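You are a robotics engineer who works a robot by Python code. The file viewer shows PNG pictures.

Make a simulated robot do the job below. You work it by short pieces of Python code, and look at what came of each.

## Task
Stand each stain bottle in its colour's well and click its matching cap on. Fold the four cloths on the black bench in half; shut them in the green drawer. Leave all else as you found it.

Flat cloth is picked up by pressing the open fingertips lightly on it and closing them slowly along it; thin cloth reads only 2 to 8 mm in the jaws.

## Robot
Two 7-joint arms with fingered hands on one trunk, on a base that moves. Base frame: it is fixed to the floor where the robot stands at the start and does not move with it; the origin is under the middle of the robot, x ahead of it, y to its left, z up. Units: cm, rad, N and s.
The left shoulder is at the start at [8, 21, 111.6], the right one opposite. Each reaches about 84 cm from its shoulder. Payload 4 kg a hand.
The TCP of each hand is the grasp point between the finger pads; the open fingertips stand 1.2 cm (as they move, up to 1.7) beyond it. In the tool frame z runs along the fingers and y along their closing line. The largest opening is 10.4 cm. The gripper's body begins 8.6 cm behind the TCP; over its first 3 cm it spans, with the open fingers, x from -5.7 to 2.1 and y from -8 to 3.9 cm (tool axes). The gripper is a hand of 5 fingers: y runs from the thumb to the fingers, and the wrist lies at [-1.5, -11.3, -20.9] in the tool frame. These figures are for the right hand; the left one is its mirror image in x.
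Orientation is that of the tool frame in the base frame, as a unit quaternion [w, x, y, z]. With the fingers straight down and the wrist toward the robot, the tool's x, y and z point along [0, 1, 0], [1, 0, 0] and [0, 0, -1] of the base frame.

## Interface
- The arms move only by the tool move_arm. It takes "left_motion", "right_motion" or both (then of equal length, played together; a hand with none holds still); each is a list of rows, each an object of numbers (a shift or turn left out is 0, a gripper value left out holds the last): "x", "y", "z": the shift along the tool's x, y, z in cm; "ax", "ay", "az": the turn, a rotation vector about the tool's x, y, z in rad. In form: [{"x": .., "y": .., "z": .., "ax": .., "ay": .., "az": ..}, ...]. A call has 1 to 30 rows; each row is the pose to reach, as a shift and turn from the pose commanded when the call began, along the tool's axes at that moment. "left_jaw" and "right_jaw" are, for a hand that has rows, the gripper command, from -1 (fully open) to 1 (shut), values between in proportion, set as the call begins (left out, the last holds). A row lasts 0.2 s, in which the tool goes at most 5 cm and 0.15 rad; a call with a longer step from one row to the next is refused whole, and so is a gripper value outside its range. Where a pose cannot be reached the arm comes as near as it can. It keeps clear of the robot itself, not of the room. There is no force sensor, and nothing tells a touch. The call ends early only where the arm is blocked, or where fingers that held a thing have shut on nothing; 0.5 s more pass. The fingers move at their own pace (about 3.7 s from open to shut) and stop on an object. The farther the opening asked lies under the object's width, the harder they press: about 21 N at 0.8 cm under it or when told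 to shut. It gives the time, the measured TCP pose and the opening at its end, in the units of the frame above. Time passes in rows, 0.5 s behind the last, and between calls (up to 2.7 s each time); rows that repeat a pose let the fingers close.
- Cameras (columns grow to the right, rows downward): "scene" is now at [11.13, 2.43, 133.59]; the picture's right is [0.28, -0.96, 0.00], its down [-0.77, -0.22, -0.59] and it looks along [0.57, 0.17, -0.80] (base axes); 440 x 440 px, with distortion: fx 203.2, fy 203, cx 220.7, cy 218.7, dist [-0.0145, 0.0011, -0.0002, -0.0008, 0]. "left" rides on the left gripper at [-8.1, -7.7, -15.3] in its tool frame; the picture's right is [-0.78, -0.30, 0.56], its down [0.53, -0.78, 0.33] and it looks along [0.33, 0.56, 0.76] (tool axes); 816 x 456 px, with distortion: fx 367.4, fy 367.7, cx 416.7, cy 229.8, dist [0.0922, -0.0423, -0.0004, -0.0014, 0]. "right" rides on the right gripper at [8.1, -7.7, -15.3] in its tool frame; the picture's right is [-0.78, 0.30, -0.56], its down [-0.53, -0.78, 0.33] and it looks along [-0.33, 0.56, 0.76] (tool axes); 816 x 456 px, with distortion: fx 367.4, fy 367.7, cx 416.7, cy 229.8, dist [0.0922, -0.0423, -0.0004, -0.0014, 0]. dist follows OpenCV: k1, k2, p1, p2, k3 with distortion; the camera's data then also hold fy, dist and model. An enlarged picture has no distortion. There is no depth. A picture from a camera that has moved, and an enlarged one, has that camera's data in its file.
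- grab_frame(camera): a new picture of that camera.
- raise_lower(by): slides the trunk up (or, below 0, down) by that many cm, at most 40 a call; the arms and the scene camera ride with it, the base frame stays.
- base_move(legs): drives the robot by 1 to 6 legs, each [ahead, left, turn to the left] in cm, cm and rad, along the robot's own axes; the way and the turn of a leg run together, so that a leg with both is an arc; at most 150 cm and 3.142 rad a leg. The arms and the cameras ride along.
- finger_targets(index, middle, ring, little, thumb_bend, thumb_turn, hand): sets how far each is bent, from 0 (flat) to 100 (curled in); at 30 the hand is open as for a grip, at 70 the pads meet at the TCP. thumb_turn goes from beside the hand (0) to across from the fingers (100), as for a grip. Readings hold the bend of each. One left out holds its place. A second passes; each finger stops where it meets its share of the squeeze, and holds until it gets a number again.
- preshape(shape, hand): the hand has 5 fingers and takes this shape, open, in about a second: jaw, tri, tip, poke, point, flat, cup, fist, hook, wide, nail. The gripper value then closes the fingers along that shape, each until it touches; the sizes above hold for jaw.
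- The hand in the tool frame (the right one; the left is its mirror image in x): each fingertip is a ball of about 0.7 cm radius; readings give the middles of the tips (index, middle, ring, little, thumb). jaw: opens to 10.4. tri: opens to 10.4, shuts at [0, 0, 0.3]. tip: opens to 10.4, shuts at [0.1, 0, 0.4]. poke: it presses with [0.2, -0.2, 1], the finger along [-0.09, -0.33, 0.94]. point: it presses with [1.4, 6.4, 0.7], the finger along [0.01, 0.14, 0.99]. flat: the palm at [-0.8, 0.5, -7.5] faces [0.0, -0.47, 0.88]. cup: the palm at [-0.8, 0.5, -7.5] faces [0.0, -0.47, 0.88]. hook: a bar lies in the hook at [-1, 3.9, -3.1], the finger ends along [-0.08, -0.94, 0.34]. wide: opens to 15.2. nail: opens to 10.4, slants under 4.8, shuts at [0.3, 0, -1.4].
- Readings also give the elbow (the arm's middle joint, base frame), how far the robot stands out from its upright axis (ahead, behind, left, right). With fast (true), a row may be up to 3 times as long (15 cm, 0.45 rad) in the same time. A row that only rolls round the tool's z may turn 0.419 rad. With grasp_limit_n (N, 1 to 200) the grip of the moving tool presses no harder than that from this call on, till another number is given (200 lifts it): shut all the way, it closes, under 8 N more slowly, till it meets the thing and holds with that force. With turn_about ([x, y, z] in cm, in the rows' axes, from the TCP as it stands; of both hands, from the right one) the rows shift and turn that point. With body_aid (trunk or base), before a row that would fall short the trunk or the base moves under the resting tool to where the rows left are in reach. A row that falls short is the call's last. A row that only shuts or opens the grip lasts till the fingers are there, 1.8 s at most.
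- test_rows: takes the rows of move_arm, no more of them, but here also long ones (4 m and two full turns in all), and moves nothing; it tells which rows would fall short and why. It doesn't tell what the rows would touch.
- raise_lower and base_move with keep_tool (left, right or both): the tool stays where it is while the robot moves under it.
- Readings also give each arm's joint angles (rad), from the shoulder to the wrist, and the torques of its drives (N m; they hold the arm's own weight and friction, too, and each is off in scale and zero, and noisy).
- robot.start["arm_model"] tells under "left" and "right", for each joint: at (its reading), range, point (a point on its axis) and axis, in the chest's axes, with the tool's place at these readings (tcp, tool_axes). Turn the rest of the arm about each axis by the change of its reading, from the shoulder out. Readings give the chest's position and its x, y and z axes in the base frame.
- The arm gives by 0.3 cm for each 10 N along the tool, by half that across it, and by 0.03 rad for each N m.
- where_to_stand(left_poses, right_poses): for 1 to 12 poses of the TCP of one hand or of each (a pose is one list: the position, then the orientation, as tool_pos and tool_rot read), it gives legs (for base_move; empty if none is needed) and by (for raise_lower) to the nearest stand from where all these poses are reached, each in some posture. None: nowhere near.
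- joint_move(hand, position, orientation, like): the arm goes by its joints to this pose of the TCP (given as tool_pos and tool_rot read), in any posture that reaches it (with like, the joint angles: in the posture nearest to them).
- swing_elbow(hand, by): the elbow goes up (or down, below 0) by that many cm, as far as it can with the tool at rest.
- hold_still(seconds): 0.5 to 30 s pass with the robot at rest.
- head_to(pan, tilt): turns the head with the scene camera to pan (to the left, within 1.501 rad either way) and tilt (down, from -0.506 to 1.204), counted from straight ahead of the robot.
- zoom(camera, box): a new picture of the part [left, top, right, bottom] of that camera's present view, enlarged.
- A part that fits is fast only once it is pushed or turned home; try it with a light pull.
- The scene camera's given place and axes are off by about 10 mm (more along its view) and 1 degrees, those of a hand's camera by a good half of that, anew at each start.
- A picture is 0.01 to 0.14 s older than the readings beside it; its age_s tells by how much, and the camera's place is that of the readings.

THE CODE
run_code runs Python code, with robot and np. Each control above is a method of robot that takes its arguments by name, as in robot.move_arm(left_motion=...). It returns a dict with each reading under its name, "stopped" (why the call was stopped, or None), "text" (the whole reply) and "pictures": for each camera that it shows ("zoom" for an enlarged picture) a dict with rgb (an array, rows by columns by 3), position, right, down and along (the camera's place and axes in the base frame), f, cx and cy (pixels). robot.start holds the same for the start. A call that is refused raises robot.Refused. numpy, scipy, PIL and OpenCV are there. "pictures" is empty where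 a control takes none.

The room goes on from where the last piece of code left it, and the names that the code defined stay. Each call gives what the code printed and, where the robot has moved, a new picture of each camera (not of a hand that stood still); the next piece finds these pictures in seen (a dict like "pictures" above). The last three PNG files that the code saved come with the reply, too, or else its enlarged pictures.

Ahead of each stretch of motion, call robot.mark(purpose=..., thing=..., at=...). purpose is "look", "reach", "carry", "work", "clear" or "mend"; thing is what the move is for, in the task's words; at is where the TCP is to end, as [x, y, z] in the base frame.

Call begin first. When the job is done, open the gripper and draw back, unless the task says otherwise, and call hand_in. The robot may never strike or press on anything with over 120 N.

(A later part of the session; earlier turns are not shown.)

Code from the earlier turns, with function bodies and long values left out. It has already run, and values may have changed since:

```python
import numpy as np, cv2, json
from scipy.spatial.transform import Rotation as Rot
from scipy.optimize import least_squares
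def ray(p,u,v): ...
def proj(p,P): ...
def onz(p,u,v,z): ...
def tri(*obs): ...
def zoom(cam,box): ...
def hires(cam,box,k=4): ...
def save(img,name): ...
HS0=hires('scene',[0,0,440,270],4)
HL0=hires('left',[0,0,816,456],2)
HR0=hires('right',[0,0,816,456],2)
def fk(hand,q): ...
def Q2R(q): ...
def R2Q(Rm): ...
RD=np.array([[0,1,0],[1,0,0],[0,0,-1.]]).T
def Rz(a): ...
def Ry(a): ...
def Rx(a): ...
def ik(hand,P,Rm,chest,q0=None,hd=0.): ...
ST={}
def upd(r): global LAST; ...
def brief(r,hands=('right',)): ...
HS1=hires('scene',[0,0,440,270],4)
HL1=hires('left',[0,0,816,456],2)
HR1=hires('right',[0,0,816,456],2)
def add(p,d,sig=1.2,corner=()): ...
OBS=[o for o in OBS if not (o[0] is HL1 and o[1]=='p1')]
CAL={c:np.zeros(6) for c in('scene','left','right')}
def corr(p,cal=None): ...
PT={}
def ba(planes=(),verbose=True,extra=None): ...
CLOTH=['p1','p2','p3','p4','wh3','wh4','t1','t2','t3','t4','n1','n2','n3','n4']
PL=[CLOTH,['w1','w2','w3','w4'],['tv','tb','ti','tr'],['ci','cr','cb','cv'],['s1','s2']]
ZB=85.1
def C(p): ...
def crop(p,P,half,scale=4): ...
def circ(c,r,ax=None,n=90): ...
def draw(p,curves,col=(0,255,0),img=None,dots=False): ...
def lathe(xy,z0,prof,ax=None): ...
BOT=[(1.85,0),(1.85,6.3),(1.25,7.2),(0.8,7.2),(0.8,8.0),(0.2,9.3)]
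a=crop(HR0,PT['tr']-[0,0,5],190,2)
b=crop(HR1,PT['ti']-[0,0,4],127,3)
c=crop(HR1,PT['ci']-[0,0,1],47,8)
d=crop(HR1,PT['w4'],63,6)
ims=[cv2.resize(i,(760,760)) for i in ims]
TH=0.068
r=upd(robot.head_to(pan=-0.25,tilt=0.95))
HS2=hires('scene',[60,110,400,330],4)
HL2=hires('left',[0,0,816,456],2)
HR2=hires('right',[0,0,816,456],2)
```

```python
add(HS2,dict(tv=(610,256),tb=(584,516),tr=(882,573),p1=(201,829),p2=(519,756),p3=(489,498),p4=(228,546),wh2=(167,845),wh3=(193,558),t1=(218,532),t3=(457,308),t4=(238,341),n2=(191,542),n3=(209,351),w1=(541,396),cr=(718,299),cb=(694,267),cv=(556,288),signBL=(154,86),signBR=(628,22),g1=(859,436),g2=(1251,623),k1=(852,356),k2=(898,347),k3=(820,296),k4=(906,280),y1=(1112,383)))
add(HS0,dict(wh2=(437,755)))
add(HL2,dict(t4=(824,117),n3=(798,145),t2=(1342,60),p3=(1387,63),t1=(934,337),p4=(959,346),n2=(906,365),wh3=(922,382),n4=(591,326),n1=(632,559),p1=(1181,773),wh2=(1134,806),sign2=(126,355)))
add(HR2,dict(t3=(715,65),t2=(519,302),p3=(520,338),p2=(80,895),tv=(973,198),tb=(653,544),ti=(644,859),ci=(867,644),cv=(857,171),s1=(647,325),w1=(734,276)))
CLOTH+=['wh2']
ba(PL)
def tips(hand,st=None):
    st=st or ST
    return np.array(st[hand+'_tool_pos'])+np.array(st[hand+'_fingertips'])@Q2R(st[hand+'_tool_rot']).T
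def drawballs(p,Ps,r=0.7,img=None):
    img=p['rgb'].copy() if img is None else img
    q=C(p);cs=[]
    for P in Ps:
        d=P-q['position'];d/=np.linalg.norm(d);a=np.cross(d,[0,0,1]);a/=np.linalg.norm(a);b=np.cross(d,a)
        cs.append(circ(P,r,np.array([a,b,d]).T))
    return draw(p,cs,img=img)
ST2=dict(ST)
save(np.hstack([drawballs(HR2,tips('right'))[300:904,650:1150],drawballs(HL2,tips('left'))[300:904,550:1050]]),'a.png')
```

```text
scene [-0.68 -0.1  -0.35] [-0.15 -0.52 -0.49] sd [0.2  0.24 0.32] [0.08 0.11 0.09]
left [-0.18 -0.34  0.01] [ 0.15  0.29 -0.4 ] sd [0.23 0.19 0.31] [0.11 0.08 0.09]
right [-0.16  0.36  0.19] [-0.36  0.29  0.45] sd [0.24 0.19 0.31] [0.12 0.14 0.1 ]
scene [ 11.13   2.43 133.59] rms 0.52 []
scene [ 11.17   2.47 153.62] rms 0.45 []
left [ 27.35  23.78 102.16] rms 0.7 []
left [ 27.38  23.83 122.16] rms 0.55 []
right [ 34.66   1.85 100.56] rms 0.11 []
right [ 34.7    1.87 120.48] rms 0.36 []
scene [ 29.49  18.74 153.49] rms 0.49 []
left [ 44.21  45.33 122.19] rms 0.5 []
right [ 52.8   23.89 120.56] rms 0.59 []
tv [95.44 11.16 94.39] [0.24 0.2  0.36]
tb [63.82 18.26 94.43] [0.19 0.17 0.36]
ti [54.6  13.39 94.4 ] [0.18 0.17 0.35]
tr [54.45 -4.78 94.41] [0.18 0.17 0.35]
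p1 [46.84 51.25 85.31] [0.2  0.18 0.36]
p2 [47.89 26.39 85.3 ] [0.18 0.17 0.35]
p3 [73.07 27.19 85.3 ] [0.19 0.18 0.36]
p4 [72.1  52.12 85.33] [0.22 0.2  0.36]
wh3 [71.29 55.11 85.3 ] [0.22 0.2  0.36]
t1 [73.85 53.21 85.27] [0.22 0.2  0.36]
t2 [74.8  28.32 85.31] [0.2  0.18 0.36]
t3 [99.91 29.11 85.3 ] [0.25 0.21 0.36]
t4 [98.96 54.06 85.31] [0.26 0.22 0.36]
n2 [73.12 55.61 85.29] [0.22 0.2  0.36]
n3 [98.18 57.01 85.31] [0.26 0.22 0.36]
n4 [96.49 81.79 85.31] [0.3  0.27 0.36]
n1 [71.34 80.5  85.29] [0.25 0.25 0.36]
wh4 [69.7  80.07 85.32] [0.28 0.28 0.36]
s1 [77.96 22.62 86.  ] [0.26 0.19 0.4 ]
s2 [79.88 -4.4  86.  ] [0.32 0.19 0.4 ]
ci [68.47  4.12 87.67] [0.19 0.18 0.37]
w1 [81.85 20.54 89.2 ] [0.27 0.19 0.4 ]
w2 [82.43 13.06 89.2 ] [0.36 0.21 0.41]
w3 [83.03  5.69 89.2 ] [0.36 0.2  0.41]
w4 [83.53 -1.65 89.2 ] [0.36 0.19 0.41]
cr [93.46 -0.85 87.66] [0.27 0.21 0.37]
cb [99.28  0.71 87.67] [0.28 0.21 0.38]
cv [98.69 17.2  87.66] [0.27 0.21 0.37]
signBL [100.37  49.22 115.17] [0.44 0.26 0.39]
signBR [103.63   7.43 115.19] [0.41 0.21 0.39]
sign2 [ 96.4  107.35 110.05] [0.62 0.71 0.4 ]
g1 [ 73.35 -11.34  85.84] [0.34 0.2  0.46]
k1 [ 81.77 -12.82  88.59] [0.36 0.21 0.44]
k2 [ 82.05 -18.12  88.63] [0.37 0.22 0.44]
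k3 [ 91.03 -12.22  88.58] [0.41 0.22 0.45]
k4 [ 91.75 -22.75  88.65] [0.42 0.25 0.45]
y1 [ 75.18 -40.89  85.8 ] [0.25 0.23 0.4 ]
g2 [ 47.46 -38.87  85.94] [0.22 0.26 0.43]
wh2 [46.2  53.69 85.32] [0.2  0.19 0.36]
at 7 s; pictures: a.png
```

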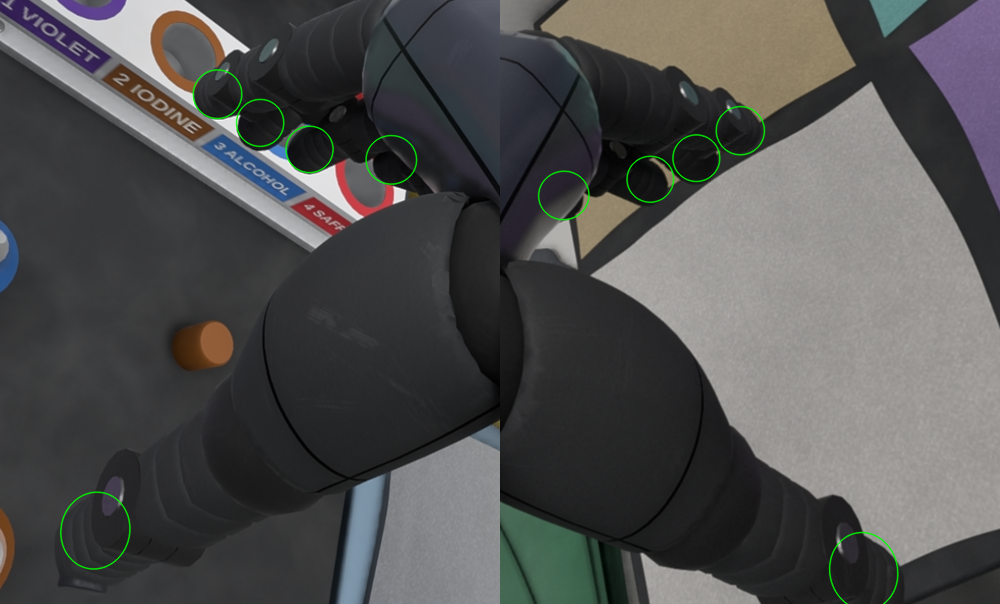

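```python
from scipy.interpolate import PchipInterpolator, CubicSpline
from scipy.spatial.transform import Slerp
CMD={}
def meas(h): return np.array(ST[h+'_tool_pos'],float),Q2R(ST[h+'_tool_rot'])
def sync(*hs):
    for h in hs or('left','right'): CMD[h]=meas(h)
def jaw(w): return float(np.clip(1-2*w/10.4,-1,1))
def dense(start,wps,blend=2.0):
    """polyline of poses with rounded corners -> dense samples"""
    P=[np.array(start[0],float)];Rs=[start[1]]
    for w in wps:
        if isinstance(w,tuple) and len(w)==2: P.append(np.array(w[0],float));Rs.append(w[1] if w[1] is not None else Rs[-1])
        else: P.append(np.array(w,float));Rs.append(Rs[-1])
    X=np.array([np.r_[p,Rot.from_matrix(r@Rs[0].T).as_rotvec()*30] for p,r in zip(P,Rs)])
    keep=[0]+[i for i in range(1,len(X)) if np.linalg.norm(X[i]-X[i-1])>1e-6];X=X[keep]
    if len(X)==1: X=np.vstack([X,X+1e-5])
    out=[X[0]]
    for i in range(1,len(X)-1):
        a=X[i-1]-X[i];b=X[i+1]-X[i];la=np.linalg.norm(a);lb=np.linalg.norm(b);d=min(blend,la*.49,lb*.49)
        A=X[i]+a/la*d;B=X[i]+b/lb*d
        for t in np.linspace(0,1,12): out.append((1-t)**2*A+2*t*(1-t)*X[i]+t*t*B)
    out.append(X[-1]);out=np.array(out)
    s=np.r_[0,np.cumsum(np.maximum(np.linalg.norm(np.diff(out[:,:3],axis=0),axis=1),np.linalg.norm(np.diff(out[:,3:],axis=0),axis=1))+1e-9)]
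    return out,s,Rs[0]
def profile(L,vmax,acc=1.2,vend=None,n=None,v0=None):
    """arc positions for rows; ease in and out"""
    g=np.linspace(0,L,400);v=np.minimum(vmax,np.minimum(np.sqrt((v0 or min(vmax,.6))**2+2*acc*g),np.sqrt((vend or min(vmax,.5))**2+2*acc*.6*(L-g))))
    T=np.r_[0,np.cumsum(np.diff(g)/((v[1:]+v[:-1])/2))]
    n=n or max(1,int(np.ceil(T[-1])))
    return np.interp(np.linspace(0,T[-1],n+1)[1:],T,g)
def plan(h,wps,v=4.0,blend=2.0,n=None,**k):
    out,s,R0=dense(CMD[h],wps,blend)
    ss=profile(s[-1],v,n=n,**k)
    X=np.array([np.interp(ss,s,out[:,j]) for j in range(6)]).T
    return [(x[:3],Rot.from_rotvec(x[3:]/30).as_matrix()@R0) for x in X]
def rows(h,poses):
    p0,R0=CMD[h];o=[]
    for p,Rm in poses:
        d=R0.T@(p-p0);a=Rot.from_matrix(R0.T@Rm).as_rotvec()
        o.append(dict(x=float(d[0]),y=float(d[1]),z=float(d[2]),ax=float(a[0]),ay=float(a[1]),az=float(a[2])))
    return o
def run(right=None,left=None,rj=None,lj=None,quiet=False,**k):
    a={}
    if right is not None and left is not None:
        n=max(len(right),len(left));right=list(right)+[right[-1]]*(n-len(right));left=list(left)+[left[-1]]*(n-len(left))
    if right is not None:
        a['right_motion']=rows('right',right)
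        if rj is not None:a['right_jaw']=rj
    if left is not None:
        a['left_motion']=rows('left',left)
        if lj is not None:a['left_jaw']=lj
    r=upd(robot.move_arm(**a,**k));hs=[]
    for h,ps in(('right',right),('left',left)):
        if ps is None:continue
        hs.append(h);CMD[h]=ps[-1];p,Rm=meas(h)
        print(h,'err',p-ps[-1][0],np.degrees(Rot.from_matrix(Rm@ps[-1][1].T).as_rotvec()),'rows',len(ps))
        if r['stopped']: CMD[h]=meas(h)
    if not quiet or r['stopped']: brief(r,hs)
    if r['stopped']: print(r['text'][:600])
    return r
def hold(h,n): return [CMD[h]]*n
def test(right=None,left=None):
    a={}
    if right is not None:a['right_motion']=rows('right',right)
    if left is not None:a['left_motion']=rows('left',left)
    r=robot.test_rows(**a);print(r['text']);return r
sync()
ZB=85.2
RB=Rz(TH)@RD
r=upd(robot.preshape(shape='tri',hand='right'));brief(r)
OFF=np.array([-0.2,0.05,0])
G=np.r_[PT['tb'][:2],ZB+6.3]-RB@OFF
robot.mark(purpose='reach',thing='alcohol (blue) stain bottle',at=G.tolist())
ps=plan('right',[(G+[0,0,8],RB),(G,RB)],v=2.0,blend=3)
run(ps,rj=jaw(6.2))
HR3=hires('right',[130,100,600,456],2);save(HR3,'a.png')
```

```text
t 7.8 stopped None base [18.56, 19.79, 0.06] chest [18.48, 20.09, 131.6]
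right [60.94, 16.27, 105.26] [0.0, 0.686, 0.727, 0.0] w 10.22 bend [31.0, 30.0, 93.0, 92.0, 30.0, 97.0] 
  tips [[0.85, 5.86, 0.26], [-0.94, 5.9, 0.42], [-2.51, -0.73, -5.23], [-3.66, -0.88, -5.52], [0.02, -5.93, 0.13]] 
  q [-1.211, 0.445, 0.806, 2.08, -0.531, -1.703, 0.096] elbow [29.6, 11.0, 103.9] tau [0.49, 6.85, -1.55, 3.25, -0.04, 0.91, 0.01]
right err [-0.06 -0.    0.01] [-0.09  0.24 -0.09] rows 9
t 10.2 stopped None base [18.56, 19.79, 0.06] chest [18.48, 20.08, 131.6]
right [63.69, 18.45, 91.51] [-0.001, 0.683, 0.73, -0.002] w 6.14 bend [46.0, 46.0, 95.0, 96.0, 47.0, 99.0] 
  tips [[0.93, 3.77, 0.41], [-0.85, 3.85, 0.37], [-2.48, -0.76, -5.52], [-3.72, -0.74, -6.17], [0.0, -3.91, 0.37]] 
  q [-1.265, 0.183, 0.829, 1.745, -0.386, -1.271, 0.394] elbow [27.1, 3.9, 101.9] tau [0.5, 5.18, -0.56, 5.39, -0.34, 0.76, -0.02]
at 10 s; pictures: scene, right, a.png
```

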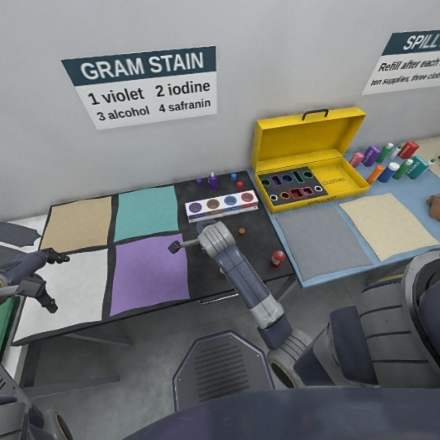

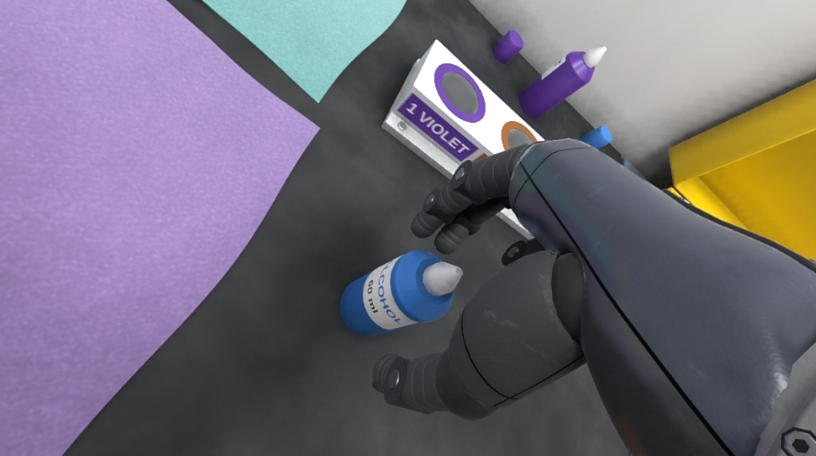

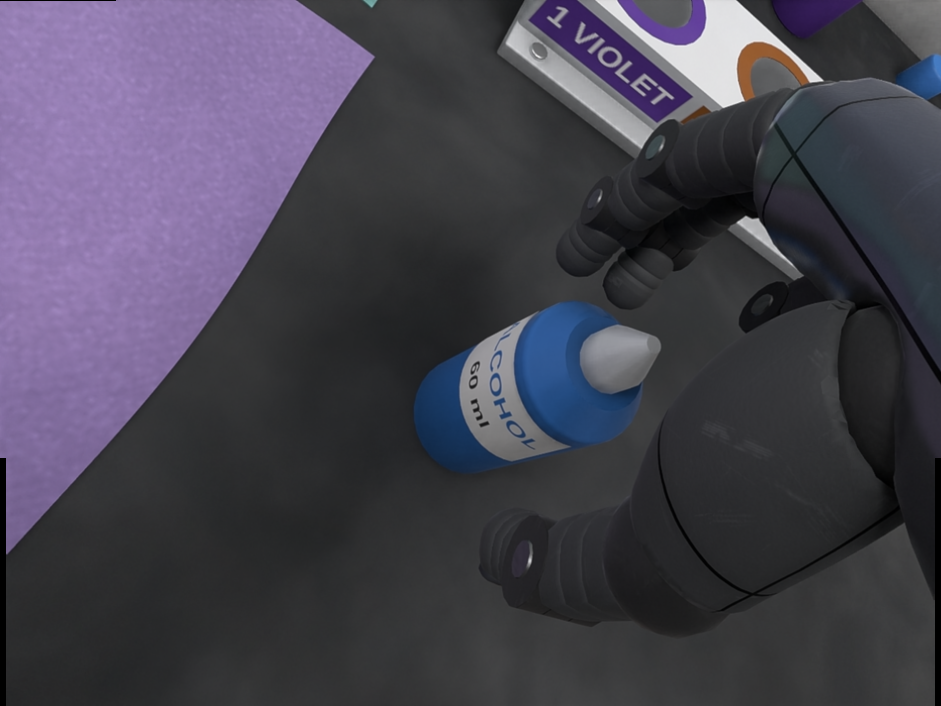

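```python
HR3=hires('right',[200,0,700,456],2);HS3=hires('scene',[170,160,290,235],6);ST3=dict(ST)
BOT=[(1.7,0),(1.8,.2),(1.8,6.65),(1.05,7.6),(0.72,7.6),(0.72,8.1),(0.2,9.2)]
img=drawballs(HR3,tips('right')[[0,1,4]]);img=draw(HR3,lathe(PT['tb'],ZB,BOT),img=img,col=(255,255,0))
img=draw(HR3,[PT[n] for n in('p3','t2','s1','w1','tv','cv','cb')],img=img,col=(255,0,0))
save(cv2.resize(img,None,fx=1.5,fy=1.5,interpolation=cv2.INTER_CUBIC),'a.png');save(cv2.resize(HS3['rgb'],None,fx=2,fy=2,interpolation=cv2.INTER_CUBIC),'b.png')
print(proj(C(HR3),tips('right')),proj(C(HR3),PT['tb']))
```

```text
[[450.1  442.5 ]
 [500.57 473.5 ]
 [692.29 609.95]
 [761.89 632.34]
 [386.02 732.98]] [529.93 547.66]
at 10 s; pictures: a.png, b.png
```

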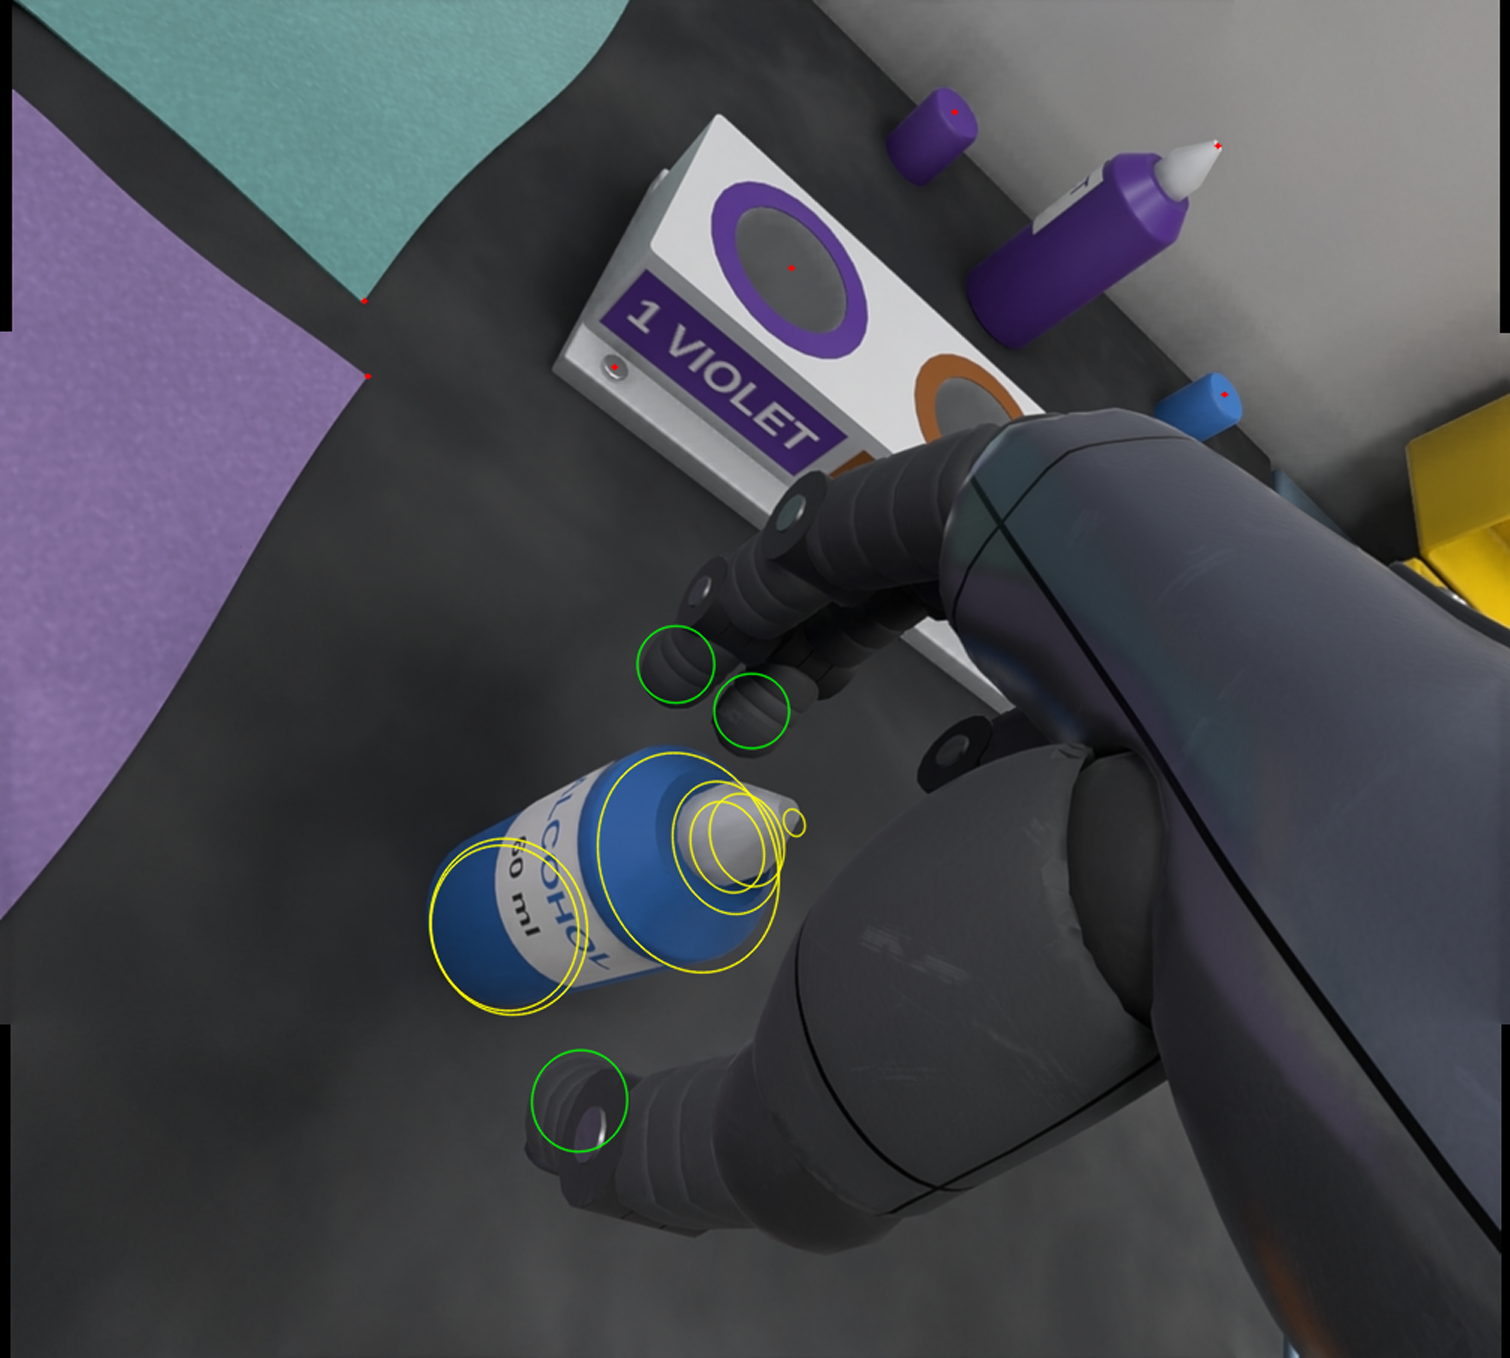

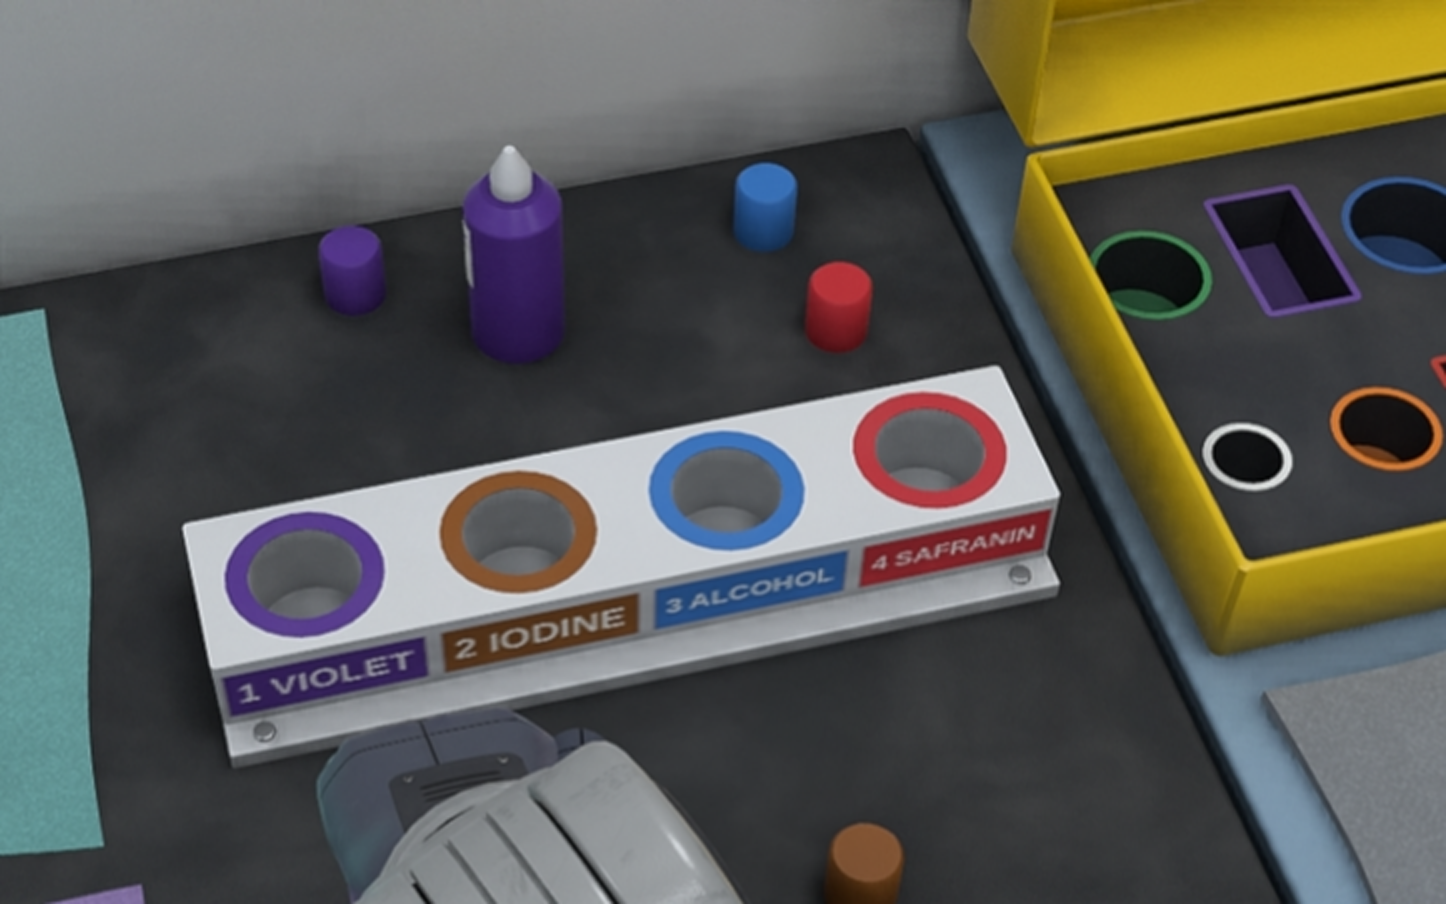

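```python
from scipy.ndimage import map_coordinates, gaussian_filter
def edges(p,uv,nrm,k=6,score=None,sm=1.0):
    """strongest colour step along the normals"""
    key=('g',sm)
    if key not in p: p[key]=np.dstack([gaussian_filter(p['rgb'][...,c].astype(np.float32),sm) for c in range(3)])
    im=p[key];t=np.arange(-k-1,k+1.01,.25)
    X=uv[:,None,:]+t[None,:,None]*nrm[:,None,:]
    V=np.stack([map_coordinates(im[...,c],[X[...,1],X[...,0]],order=1,mode='nearest') for c in range(3)],-1)
    if score is None: g=np.linalg.norm(V[:,8:]-V[:,:-8],axis=-1)
    else:
        s=score(V);g=s[:,:-8]-s[:,8:]
    tt=t[4:-4];j=g.argmax(1);gm=g.max(1)
    w=np.clip(g-0.7*gm[:,None],0,None)*(np.abs(tt[None]-tt[j][:,None])<2.5)
    d=(w*tt).sum(1)/np.maximum(w.sum(1),1e-9)
    return uv+d[:,None]*nrm,gm,d
def normals(uv):
    t=np.gradient(uv,axis=0);n=np.stack([t[:,1],-t[:,0]],1);n/=np.linalg.norm(n,axis=1)[:,None]
    if ((uv-uv.mean(0))*n).sum()<0:n=-n
    return n
def fitring(p,c0,r0,k=6,free_r=True,mask=None,thr=25,ax=None):
    q=C(p);x=np.r_[c0[:2],r0];z=c0[2]
    for it in range(3):
        uv=proj(q,circ([x[0],x[1],z],x[2],n=120));n=normals(uv)
        e,g,d=edges(p,uv,n,k if it==0 else 3)
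        ok=(g>thr)&(np.abs(d)<(k if it==0 else 3)-.3)
        if mask is not None: ok&=mask(e)
        f=lambda y:(((proj(q,circ([y[0],y[1],z],y[2] if free_r else r0,n=120))-e)*n).sum(1))[ok]
        s=least_squares(f,x,loss='cauchy',f_scale=.5);x=s.x
    c=np.array([x[0],x[1],z])
    return c,x[2],proj(q,c),int(ok.sum()),float(np.median(np.abs(s.fun)))
def setobs(p,n,uv,sig=.6):
    global OBS
    OBS=[o for o in OBS if not(o[0] is p and o[1]==n)];OBS.append((p,n,float(uv[0]),float(uv[1]),sig))
for p,ws in((HS0,'1234'),(HS1,'1234'),(HS3,'1234'),(HR1,'4'),(HR2,'1'),(HR3,'1')):
    for w in ws:
        o=fitring(p,PT['w'+w],2.65,k=4);i=fitring(p,PT['w'+w],1.9,k=4);print(p['cam'],w,o,'inner',i[0],round(i[1],3));setobs(p,'w'+w,o[2])
add(HR3,{k:np.array(v)/1.5 for k,v in dict(t2=(364,301),p3=(368,377),s1=(614,367),tv=(1218,146),cv=(956,112),cb=(1226,396),tb=(792,813)).items()},sig=.8)
add(HS3,{k:np.array(v)/2 for k,v in dict(t2=(103,846),t3=(44,310),p3=(141,885),s1=(264,731),s2=(1020,573),tv=(510,149),cv=(350,247),cb=(766,184),cr=(841,283),ci=(867,848),g1=(1265,693),k1=(1248,457),k2=(1386,428),k3=(1151,274)).items()},sig=.8)
ba(PL,verbose=False)
for n in('tb','ti','tr','tv','w1','w2','w3','w4','ci','cr','cb','cv','p3'):print(n,PT[n])
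```

```text
scene 1 (array([81.98, 20.54, 89.2 ]), np.float64(2.6826810216246266), array([919.07, 553.01]), 107, 0.03405414376829309) inner [82.01 20.54 89.2 ] 1.907
scene 2 (array([82.53, 13.15, 89.2 ]), np.float64(2.684816160145369), array([992.33, 562.1 ]), 107, 0.04501137231334182) inner [82.56 13.16 89.2 ] 1.918
scene 3 (array([83.09,  5.75, 89.2 ]), np.float64(2.6889067288921447), array([1067.49,  571.4 ]), 105, 0.05376904600501271) inner [83.12  5.75 89.2 ] 1.905
scene 4 (array([83.63, -1.65, 89.2 ]), np.float64(2.683713742398994), array([1144.6 ,  580.98]), 107, 0.05964464266907914) inner [83.66 -1.65 89.2 ] 1.898
scene 1 (array([81.94, 20.52, 89.2 ]), np.float64(2.6742903804496536), array([912.84, 705.95]), 107, 0.035598294455335466) inner [81.87 20.94 89.2 ] 2.312
scene 2 (array([82.49, 13.14, 89.2 ]), np.float64(2.6758090099189378), array([973.5, 715.1]), 107, 0.03703635555299878) inner [82.5  13.14 89.2 ] 1.909
scene 3 (array([83.03,  5.75, 89.2 ]), np.float64(2.6830803805242884), array([1035.47,  724.43]), 105, 0.035538056382184824) inner [83.06  5.74 89.2 ] 1.895
scene 4 (array([83.58, -1.65, 89.2 ]), np.float64(2.67447780788688), array([1098.8 ,  733.94]), 107, 0.026547231687729676) inner [83.6  -1.65 89.2 ] 1.894
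scene 1 (array([81.93, 20.51, 89.2 ]), np.float64(2.6902143523192934), array([151.86, 286.24]), 120, 0.0449529257215131) inner [81.94 20.51 89.2 ] 1.924
scene 2 (array([82.48, 13.12, 89.2 ]), np.float64(2.6907851822630136), array([258.66, 265.  ]), 120, 0.0487801726214336) inner [82.48 13.12 89.2 ] 1.926
scene 3 (array([83.01,  5.73, 89.2 ]), np.float64(2.6930982830240273), array([362.8 , 244.35]), 120, 0.05517329504144933) inner [83.02  5.72 89.2 ] 1.919
scene 4 (array([83.54, -1.67, 89.2 ]), np.float64(2.691381967625818), array([464.41, 224.15]), 120, 0.05476600533805516) inner [83.55 -1.67 89.2 ] 1.919
right 4 (array([83.53, -1.65, 89.2 ]), np.float64(2.6889640374305475), array([818.97,  72.02]), 120, 0.050336027212082704) inner [83.55 -1.65 89.2 ] 1.91
right 1 (array([81.91, 20.49, 89.2 ]), np.float64(2.690415593248852), array([734.92, 275.78]), 120, 0.07632680981387868) inner [81.92 20.5  89.2 ] 1.925
right 1 (array([81.84, 20.49, 89.2 ]), np.float64(2.6938347703674013), array([528.01, 179.19]), 120, 0.12288814455371425) inner [81.85 20.49 89.2 ] 1.918
scene [-0.66 -0.1  -0.33] [-0.16 -0.52 -0.46] sd [0.18 0.23 0.31] [0.08 0.1  0.09]
left [-0.18 -0.35  0.04] [ 0.16  0.29 -0.37] sd [0.22 0.18 0.3 ] [0.11 0.07 0.09]
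right [-0.14  0.36  0.21] [-0.36  0.26  0.45] sd [0.23 0.18 0.29] [0.1  0.1  0.09]
scene [ 11.13   2.43 133.59] rms 0.57 []
scene [ 11.17   2.47 153.62] rms 0.46 []
left [ 27.35  23.78 102.16] rms 0.69 []
left [ 27.38  23.83 122.16] rms 0.45 []
right [ 34.66   1.85 100.56] rms 0.17 []
right [ 34.7    1.87 120.48] rms 0.48 []
scene [ 29.49  18.74 153.49] rms 0.52 []
left [ 44.21  45.33 122.19] rms 0.5 []
right [ 52.8   23.89 120.56] rms 1.09 [('tb', (np.float64(-0.7), np.float64(-4.1)))]
scene [ 29.49  18.72 153.49] rms 0.5 [('ci', (np.float64(-0.0), np.float64(2.5)))]
right [ 55.53  26.02 106.82] rms 0.23 []
tb [63.96 18.28 94.35]
ti [54.63 13.38 94.36]
tr [54.47 -4.81 94.38]
tv [95.54 11.11 94.35]
w1 [81.9  20.49 89.18]
w2 [82.45 13.1  89.2 ]
w3 [82.98  5.71 89.2 ]
w4 [83.52 -1.68 89.2 ]
ci [68.55  4.09 87.68]
cr [93.4  -0.95 87.68]
cb [99.2   0.64 87.69]
cv [98.69 17.14 87.68]
p3 [73.07 27.18 85.27]
at 10 s; pictures: none, as the robot has not moved
```

```python
OBS=[o for o in OBS if not(o[0] is HR2 and o[1]=='tb')]
G=np.r_[PT['tb'][:2],ZB+6.3]-RB@np.array([0.02,0.05,0])
r=run([(G,RB)]*5,rj=1,grasp_limit_n=12)
HR4=hires('right',[330,200,500,400],4);save(HR4,'a.png')
```

```text
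right err [-0.07 -0.13  0.  ] [-0.17  0.32 -0.09] rows 5
t 12.4 stopped None base [18.56, 19.79, 0.06] chest [18.49, 20.07, 131.6]
right [63.84, 18.12, 91.5] [-0.001, 0.683, 0.73, -0.003] w 2.78 bend [60.0, 61.0, 99.0, 100.0, 58.0, 100.0] 
  tips [[0.89, 2.0, 0.37], [-0.83, 1.93, 0.38], [-2.44, -0.69, -6.23], [-3.58, -0.83, -6.71], [-0.01, -2.38, 0.24]] 
  q [-1.257, 0.182, 0.833, 1.747, -0.379, -1.269, 0.386] elbow [27.1, 3.8, 101.9] tau [0.21, 6.03, -0.7, 5.41, -0.39, 0.83, 0.04]
at 12 s; pictures: scene, right, a.png
```

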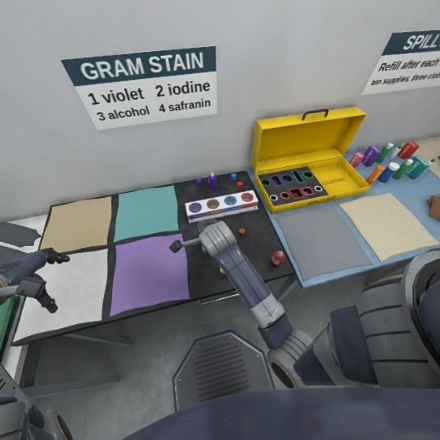

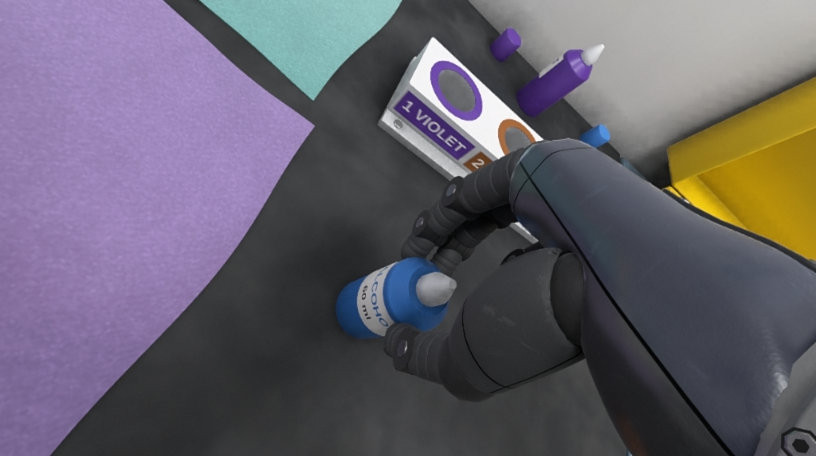

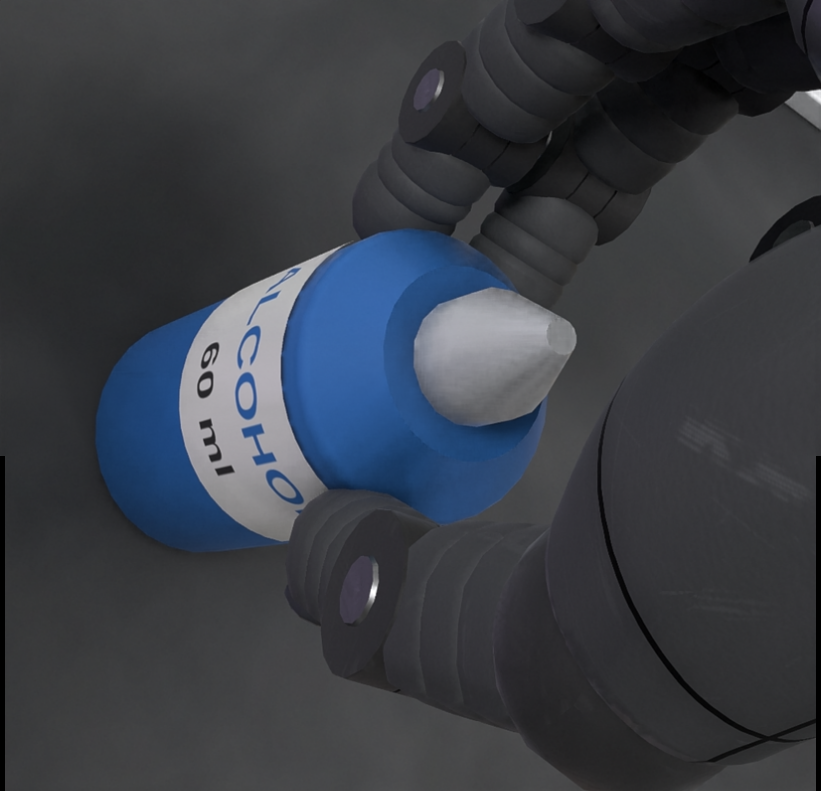

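```python
from scipy.spatial import ConvexHull
BP=dict(rb=1.62,hc=.2,r=1.8,h1=6.65,rs=1.08,h2=7.6,rn=.72,h3=8.15,rt=.2,h4=9.2,l1=3.6,l2=6.25)
def bottle_parts(b): return dict(body=[(b['rb'],0),(b['r'],b['hc']),(b['r'],b['h1']),(b['rs'],b['h2'])],noz=[(b['rn'],b['h2']),(b['rn'],b['h3']),(b['rt'],b['h4'])],lab=[(b['r']+.015,b['l1']),(b['r']+.015,b['l2'])])
def axR(t): return Rot.from_rotvec([-t[1],t[0],0]).as_matrix()   # t = lean of the axis toward +x,+y
def lpts(prof,smp):
    prof=np.array(prof);i,a,j,b,t=smp.T;i=i.astype(int);j=j.astype(int)
    A=np.stack([prof[i,0]*np.cos(a),prof[i,0]*np.sin(a),prof[i,1]],1);B=np.stack([prof[j,0]*np.cos(b),prof[j,0]*np.sin(b),prof[j,1]],1)
    return A*(1-t[:,None])+B*t[:,None]
def hullsmp(q,prof,pos,Rm,step=5):
    ang=np.linspace(0,2*np.pi,181)[:-1]
    S=np.array([[i,a,i,a,0] for i in range(len(prof)) for a in ang]);uv=proj(q,lpts(prof,S)@Rm.T+pos)
    hv=ConvexHull(uv).vertices;hv=np.r_[hv,hv[0]];seg=np.diff(uv[hv],axis=0);L=np.linalg.norm(seg,axis=1);cs=np.r_[0,np.cumsum(L)]
    s=np.arange(0,cs[-1],step);k=np.clip(np.searchsorted(cs,s,'right')-1,0,len(L)-1);t=(s-cs[k])/L[k]
    smp=np.c_[S[hv[k],:2],S[hv[k+1],:2],t];n=np.stack([seg[k,1],-seg[k,0]],1)/L[k,None]
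    return smp,n
def chroma(V): return (V.max(-1)-V.min(-1))/(V.max(-1)+12)
def sample(p,uv):
    im=p[('g',1.0)];return np.stack([map_coordinates(im[...,c],[uv[:,1],uv[:,0]],order=1,mode='nearest') for c in range(3)],-1)
def inside(p,uv,m=6):
    h,w=p['rgb'].shape[:2];return (uv[:,0]>m+8)&(uv[:,1]>m+8)&(uv[:,0]<w-m-8)&(uv[:,1]<h-m-8)
def bottle_edges(p,pos,Rm,b,k):
    q=C(p);parts=bottle_parts(b);out=[]
    smp,n=hullsmp(q,parts['body'],pos,Rm);uv=proj(q,lpts(parts['body'],smp)@Rm.T+pos)
    e,g,d=edges(p,uv,n,k,score=lambda V:V.max(-1)-V.min(-1))
    ok=(g>9)&(chroma(sample(p,e-3*n))>.35)&(chroma(sample(p,e+3.5*n))<.25)&(sample(p,e+3.5*n).min(-1)<110)&(np.abs(d)<k-.3)&inside(p,e)
    out.append(('body',smp[ok],e[ok],n[ok]))
    smp,n=hullsmp(q,parts['noz'],pos,Rm,3);uv=proj(q,lpts(parts['noz'],smp)@Rm.T+pos)
    e,g,d=edges(p,uv,n,k,score=lambda V:V.min(-1))
    ok=(g>25)&(chroma(sample(p,e-3*n))<.25)&(np.abs(d)<k-.3)&inside(p,e)
    out.append(('noz',smp[ok],e[ok],n[ok]))
    c=Rm.T@(q['position']-pos);a0=np.arctan2(c[1],c[0]);ang=a0+np.linspace(-1.15,1.15,50)
    for i in(0,1):
        smp=np.array([[i,a,i,a,0] for a in ang]);X=lpts(parts['lab'],smp);uv=proj(q,X@Rm.T+pos)
        t=np.gradient(uv,axis=0);n=np.stack([t[:,1],-t[:,0]],1);n/=np.linalg.norm(n,axis=1)[:,None]
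        o=proj(q,(X+[0,0,.1*(2*i-1)])@Rm.T+pos)-uv;n*=np.sign((n*o).sum(1))[:,None]
        e,g,d=edges(p,uv,n,k,score=lambda V:V.min(-1))
        ok=(g>30)&(chroma(sample(p,e-3*n))<.25)&(chroma(sample(p,e+3*n))>.35)&(np.abs(d)<k-.3)&inside(p,e)
        out.append(('lab',smp[ok],e[ok],n[ok]))
    return out
def bres(p,E,pos,Rm,b):
    q=C(p);parts=bottle_parts(b)
    return np.concatenate([((np.atleast_2d(proj(q,lpts(parts[nm],smp)@Rm.T+pos))-e)*n).sum(1) for nm,smp,e,n in E if len(smp)])
def showb(p,pos,Rm,b,E,half=None):
    img=p['rgb'].copy();q=C(p);parts=bottle_parts(b)
    for nm in('body','noz'):
        smp,n=hullsmp(q,parts[nm],pos,Rm,3);img=draw(p,[lpts(parts[nm],smp)@Rm.T+pos],img=img)
    for nm,smp,e,n in E:
        for w in e: cv2.circle(img,(int(w[0]*16),int(w[1]*16)),14,(255,255,0),-1,cv2.LINE_AA,4)
    u,v=proj(q,pos+Rm[:,2]*5);half=half or int(p['f']*6.5/np.linalg.norm(q['position']-pos-Rm[:,2]*5))
    M=np.array([[1,0,half-u],[0,1,half-v]])*(250/half);return cv2.warpAffine(img,M,(500,500),flags=cv2.INTER_CUBIC)
VW=[(HR0,'tr'),(HR1,'tr'),(HR1,'ti'),(HR2,'tb'),(HR2,'ti'),(HR3,'tb'),(HR3,'tv'),(HL1,'ti'),(HL1,'tb')]
keys=list(BP);xb=np.r_[[BP[k] for k in keys],np.concatenate([np.r_[PT[n][:2],ZB] for p,n in VW])];x00=xb.copy()
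for it,k in enumerate((6,5,4,3,3)):
    b=dict(zip(keys,xb));ps=xb[len(keys):].reshape(-1,3);Es=[bottle_edges(p,ps[i],np.eye(3),b,k) for i,(p,n) in enumerate(VW)]
    def f(x):
        b=dict(zip(keys,x));ps=x[len(keys):].reshape(-1,3)
        return np.concatenate([bres(p,Es[i],ps[i],np.eye(3),b) for i,(p,n) in enumerate(VW)]+[(x-x00)[:len(keys)]/.3,(x-x00)[len(keys):]/.03])
    s=least_squares(f,xb,loss='soft_l1',f_scale=.7);xb=s.x
BP=dict(zip(keys,xb));print({k:round(float(v),3) for k,v in BP.items()});ps=xb[len(keys):].reshape(-1,3);print(ps,np.median(np.abs(s.fun)))
ims=[showb(p,ps[i],np.eye(3),BP,Es[i]) for i,(p,n) in enumerate(VW)]
save(np.vstack([np.hstack(ims[i:i+3]) for i in(0,3,6)]),'a.png')
```

```text
{'rb': 1.652, 'hc': 0.133, 'r': 1.792, 'h1': 6.564, 'rs': 1.163, 'h2': 7.396, 'rn': 0.746, 'h3': 8.108, 'rt': 0.203, 'h4': 9.191, 'l1': 3.236, 'l2': 6.168}
[[54.51 -4.83 85.19]
 [54.49 -4.8  85.21]
 [54.63 13.4  85.2 ]
 [63.97 18.39 85.2 ]
 [54.61 13.42 85.21]
 [63.94 18.38 85.19]
 [95.55 11.13 85.16]
 [54.64 13.38 85.21]
 [63.97 18.35 85.23]] 0.1348108889438644
at 12 s; pictures: a.png
```

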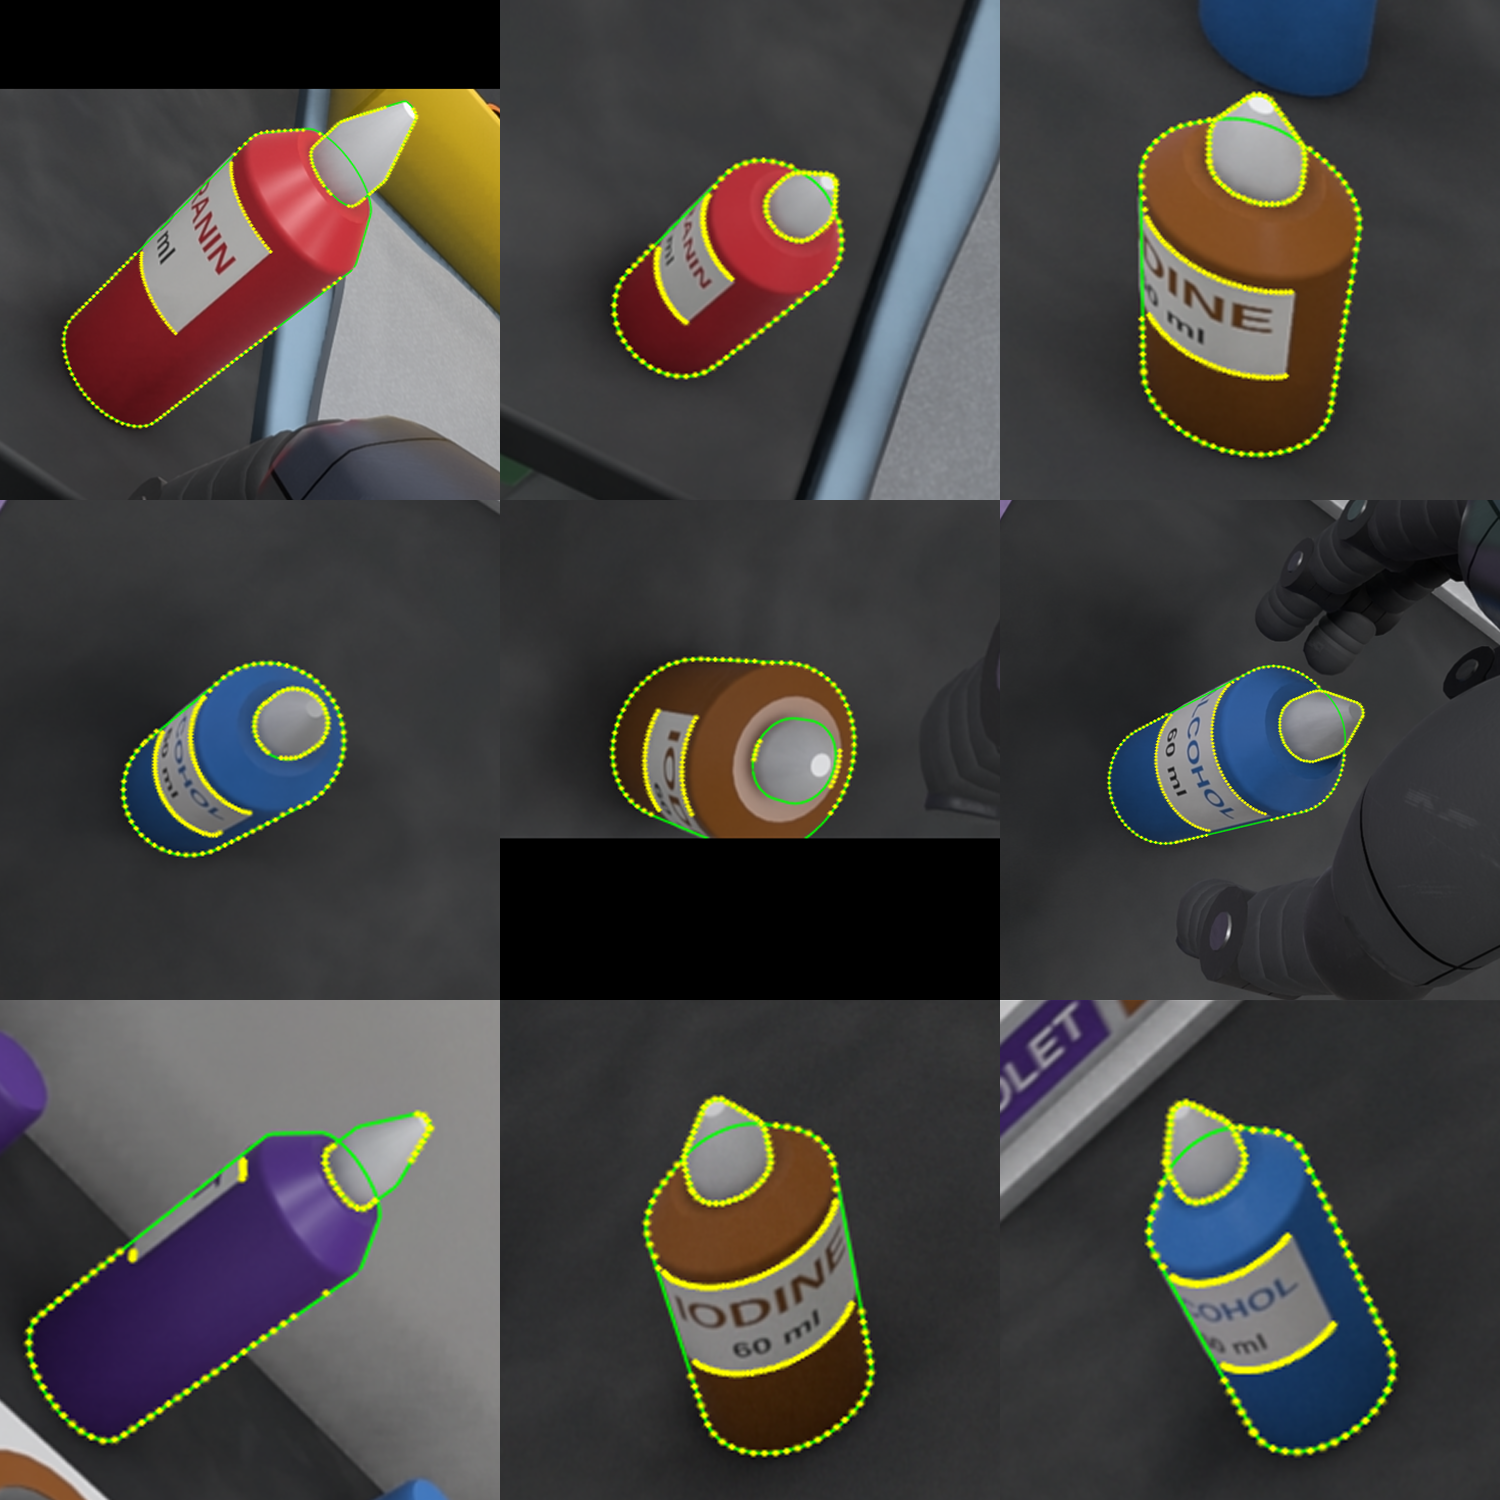

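```python
def fitbottle(p,pos0,t0=(0,0),fixz=False,upright=False,ks=None,show=True):
    sc=p['f']/735
    ks=ks or [int(max(3,k*sc)) for k in(14,10,6,4,3,3)]
    x=np.r_[pos0,t0];x0=x.copy();sg=np.array([1,1,.002 if fixz else .5,*([.0005]*2 if upright else [.2]*2)])
    for k in ks:
        E=bottle_edges(p,x[:3],axR(x[3:]),BP,k)
        s=least_squares(lambda y:np.r_[bres(p,E,y[:3],axR(y[3:]),BP),(y-x0)/sg],x,loss='soft_l1',f_scale=max(.7,k/6));x=s.x
    print('bottle base',x[:3],'lean deg',np.degrees(x[3:]),'n',[len(e[1]) for e in E],'med',round(float(np.median(np.abs(s.fun))),2))
    global IMB
    IMB=showb(p,x[:3],axR(x[3:]),BP,E)
    return x[:3],axR(x[3:])
def intool(h,pos,Rm):
    p,Rt=meas(h);return Rt.T@(pos-p),Rt.T@Rm[:,2]
pos,Rm=fitbottle(HR4,[63.9,18.35,85.2]);print(intool('right',pos,Rm));save(IMB,'a.png')
```

```text
bottle base [63.82 18.22 85.28] lean deg [-3.32 -0.09] n [163, 142, 48, 37] med 0.28
(array([0.12, 0.02, 6.22]), array([-0.  , -0.06, -1.  ]))
at 12 s; pictures: a.png
```

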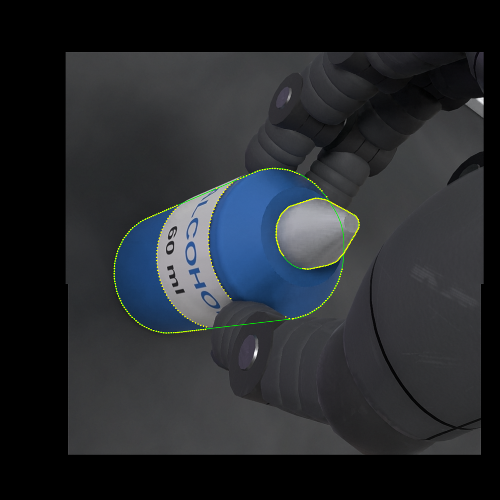

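```python
def align(a,b):
    v=np.cross(a,b);s=np.linalg.norm(v)
    return np.eye(3) if s<1e-9 else Rot.from_rotvec(v/s*np.arctan2(s,a@b)).as_matrix()
def place_pose(pt,at,target,Rn):
    """tool pose that puts held point pt (tool) at target with held axis at (tool) upright"""
    Rm=align(Rn@at,np.array([0,0,1.]))@Rn
    return np.array(target)-Rm@pt,Rm
ZR=89.2
pt,at=intool('right',pos,Rm)
T=place_pose(pt,at,np.r_[PT['w3'][:2],ZR+1.0],RB)
robot.mark(purpose='carry',thing='alcohol (blue) stain bottle to its blue well',at=(T[0]-[0,0,4.4]).tolist())
p0=CMD['right'][0]
ps=plan('right',[(np.r_[p0[:2],T[0][2]+1.5],RB),(T[0]+[0,0,1.5],T[1]),T],v=3.5,blend=4)
run(ps)
def look_in(wn,pt,at,h='right',k=8):
    p=hires(h,[250,200,470,410],3);P,Rt=meas(h)
    a=Rt@at;pos,Rm=fitbottle(p,P+Rt@pt,(a[0],a[1]))
    o=fitring(p,PT[wn],2.69,k=k,free_r=False,thr=60);print('ring',o,'bottle-ring',pos-o[0])
    img=draw(p,[circ(o[0],2.69),circ(o[0],1.92)]);img=draw(p,[circ(pos,1.65,Rm)],img=img,col=(255,0,0))
    save(np.hstack([cv2.resize(img,(int(img.shape[1]*700/img.shape[0]),700)),cv2.resize(IMB,(700,700))]),'a.png')
    return p,pos,Rm,o
p,pos,Rm,o=look_in('w3',pt,at);print(intool('right',pos,Rm))
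```

```text
right err [-0.04 -0.13 -0.01] [-0.17 -0.09  0.24] rows 12
t 15.2 stopped None base [18.56, 19.78, 0.06] chest [18.58, 20.06, 131.6]
right [83.32, 5.5, 96.4] [-0.02, 0.681, 0.732, -0.024] w 2.76 bend [60.0, 61.0, 100.0, 100.0, 58.0, 100.0] 
  tips [[0.89, 2.0, 0.37], [-0.83, 1.93, 0.38], [-2.53, -0.42, -6.56], [-3.64, -0.52, -7.06], [-0.01, -2.38, 0.24]] 
  q [-0.464, 0.834, 0.829, 1.175, -0.408, -1.216, -0.332] elbow [45.2, 11.4, 110.4] tau [0.12, 13.28, -2.51, 4.67, 0.37, 0.94, 0.05]
bottle base [82.93  5.58 90.2 ] lean deg [-0.02  0.36] n [81, 105, 45, 37] med 0.18
ring (array([82.96,  5.64, 89.2 ]), np.float64(2.69), array([391.14, 329.31]), 86, 0.19564551935211216) bottle-ring [-0.03 -0.06  1.  ]
(array([0.12, 0.01, 6.21]), array([ 0.  , -0.06, -1.  ]))
at 15 s; pictures: scene, right, a.png
```

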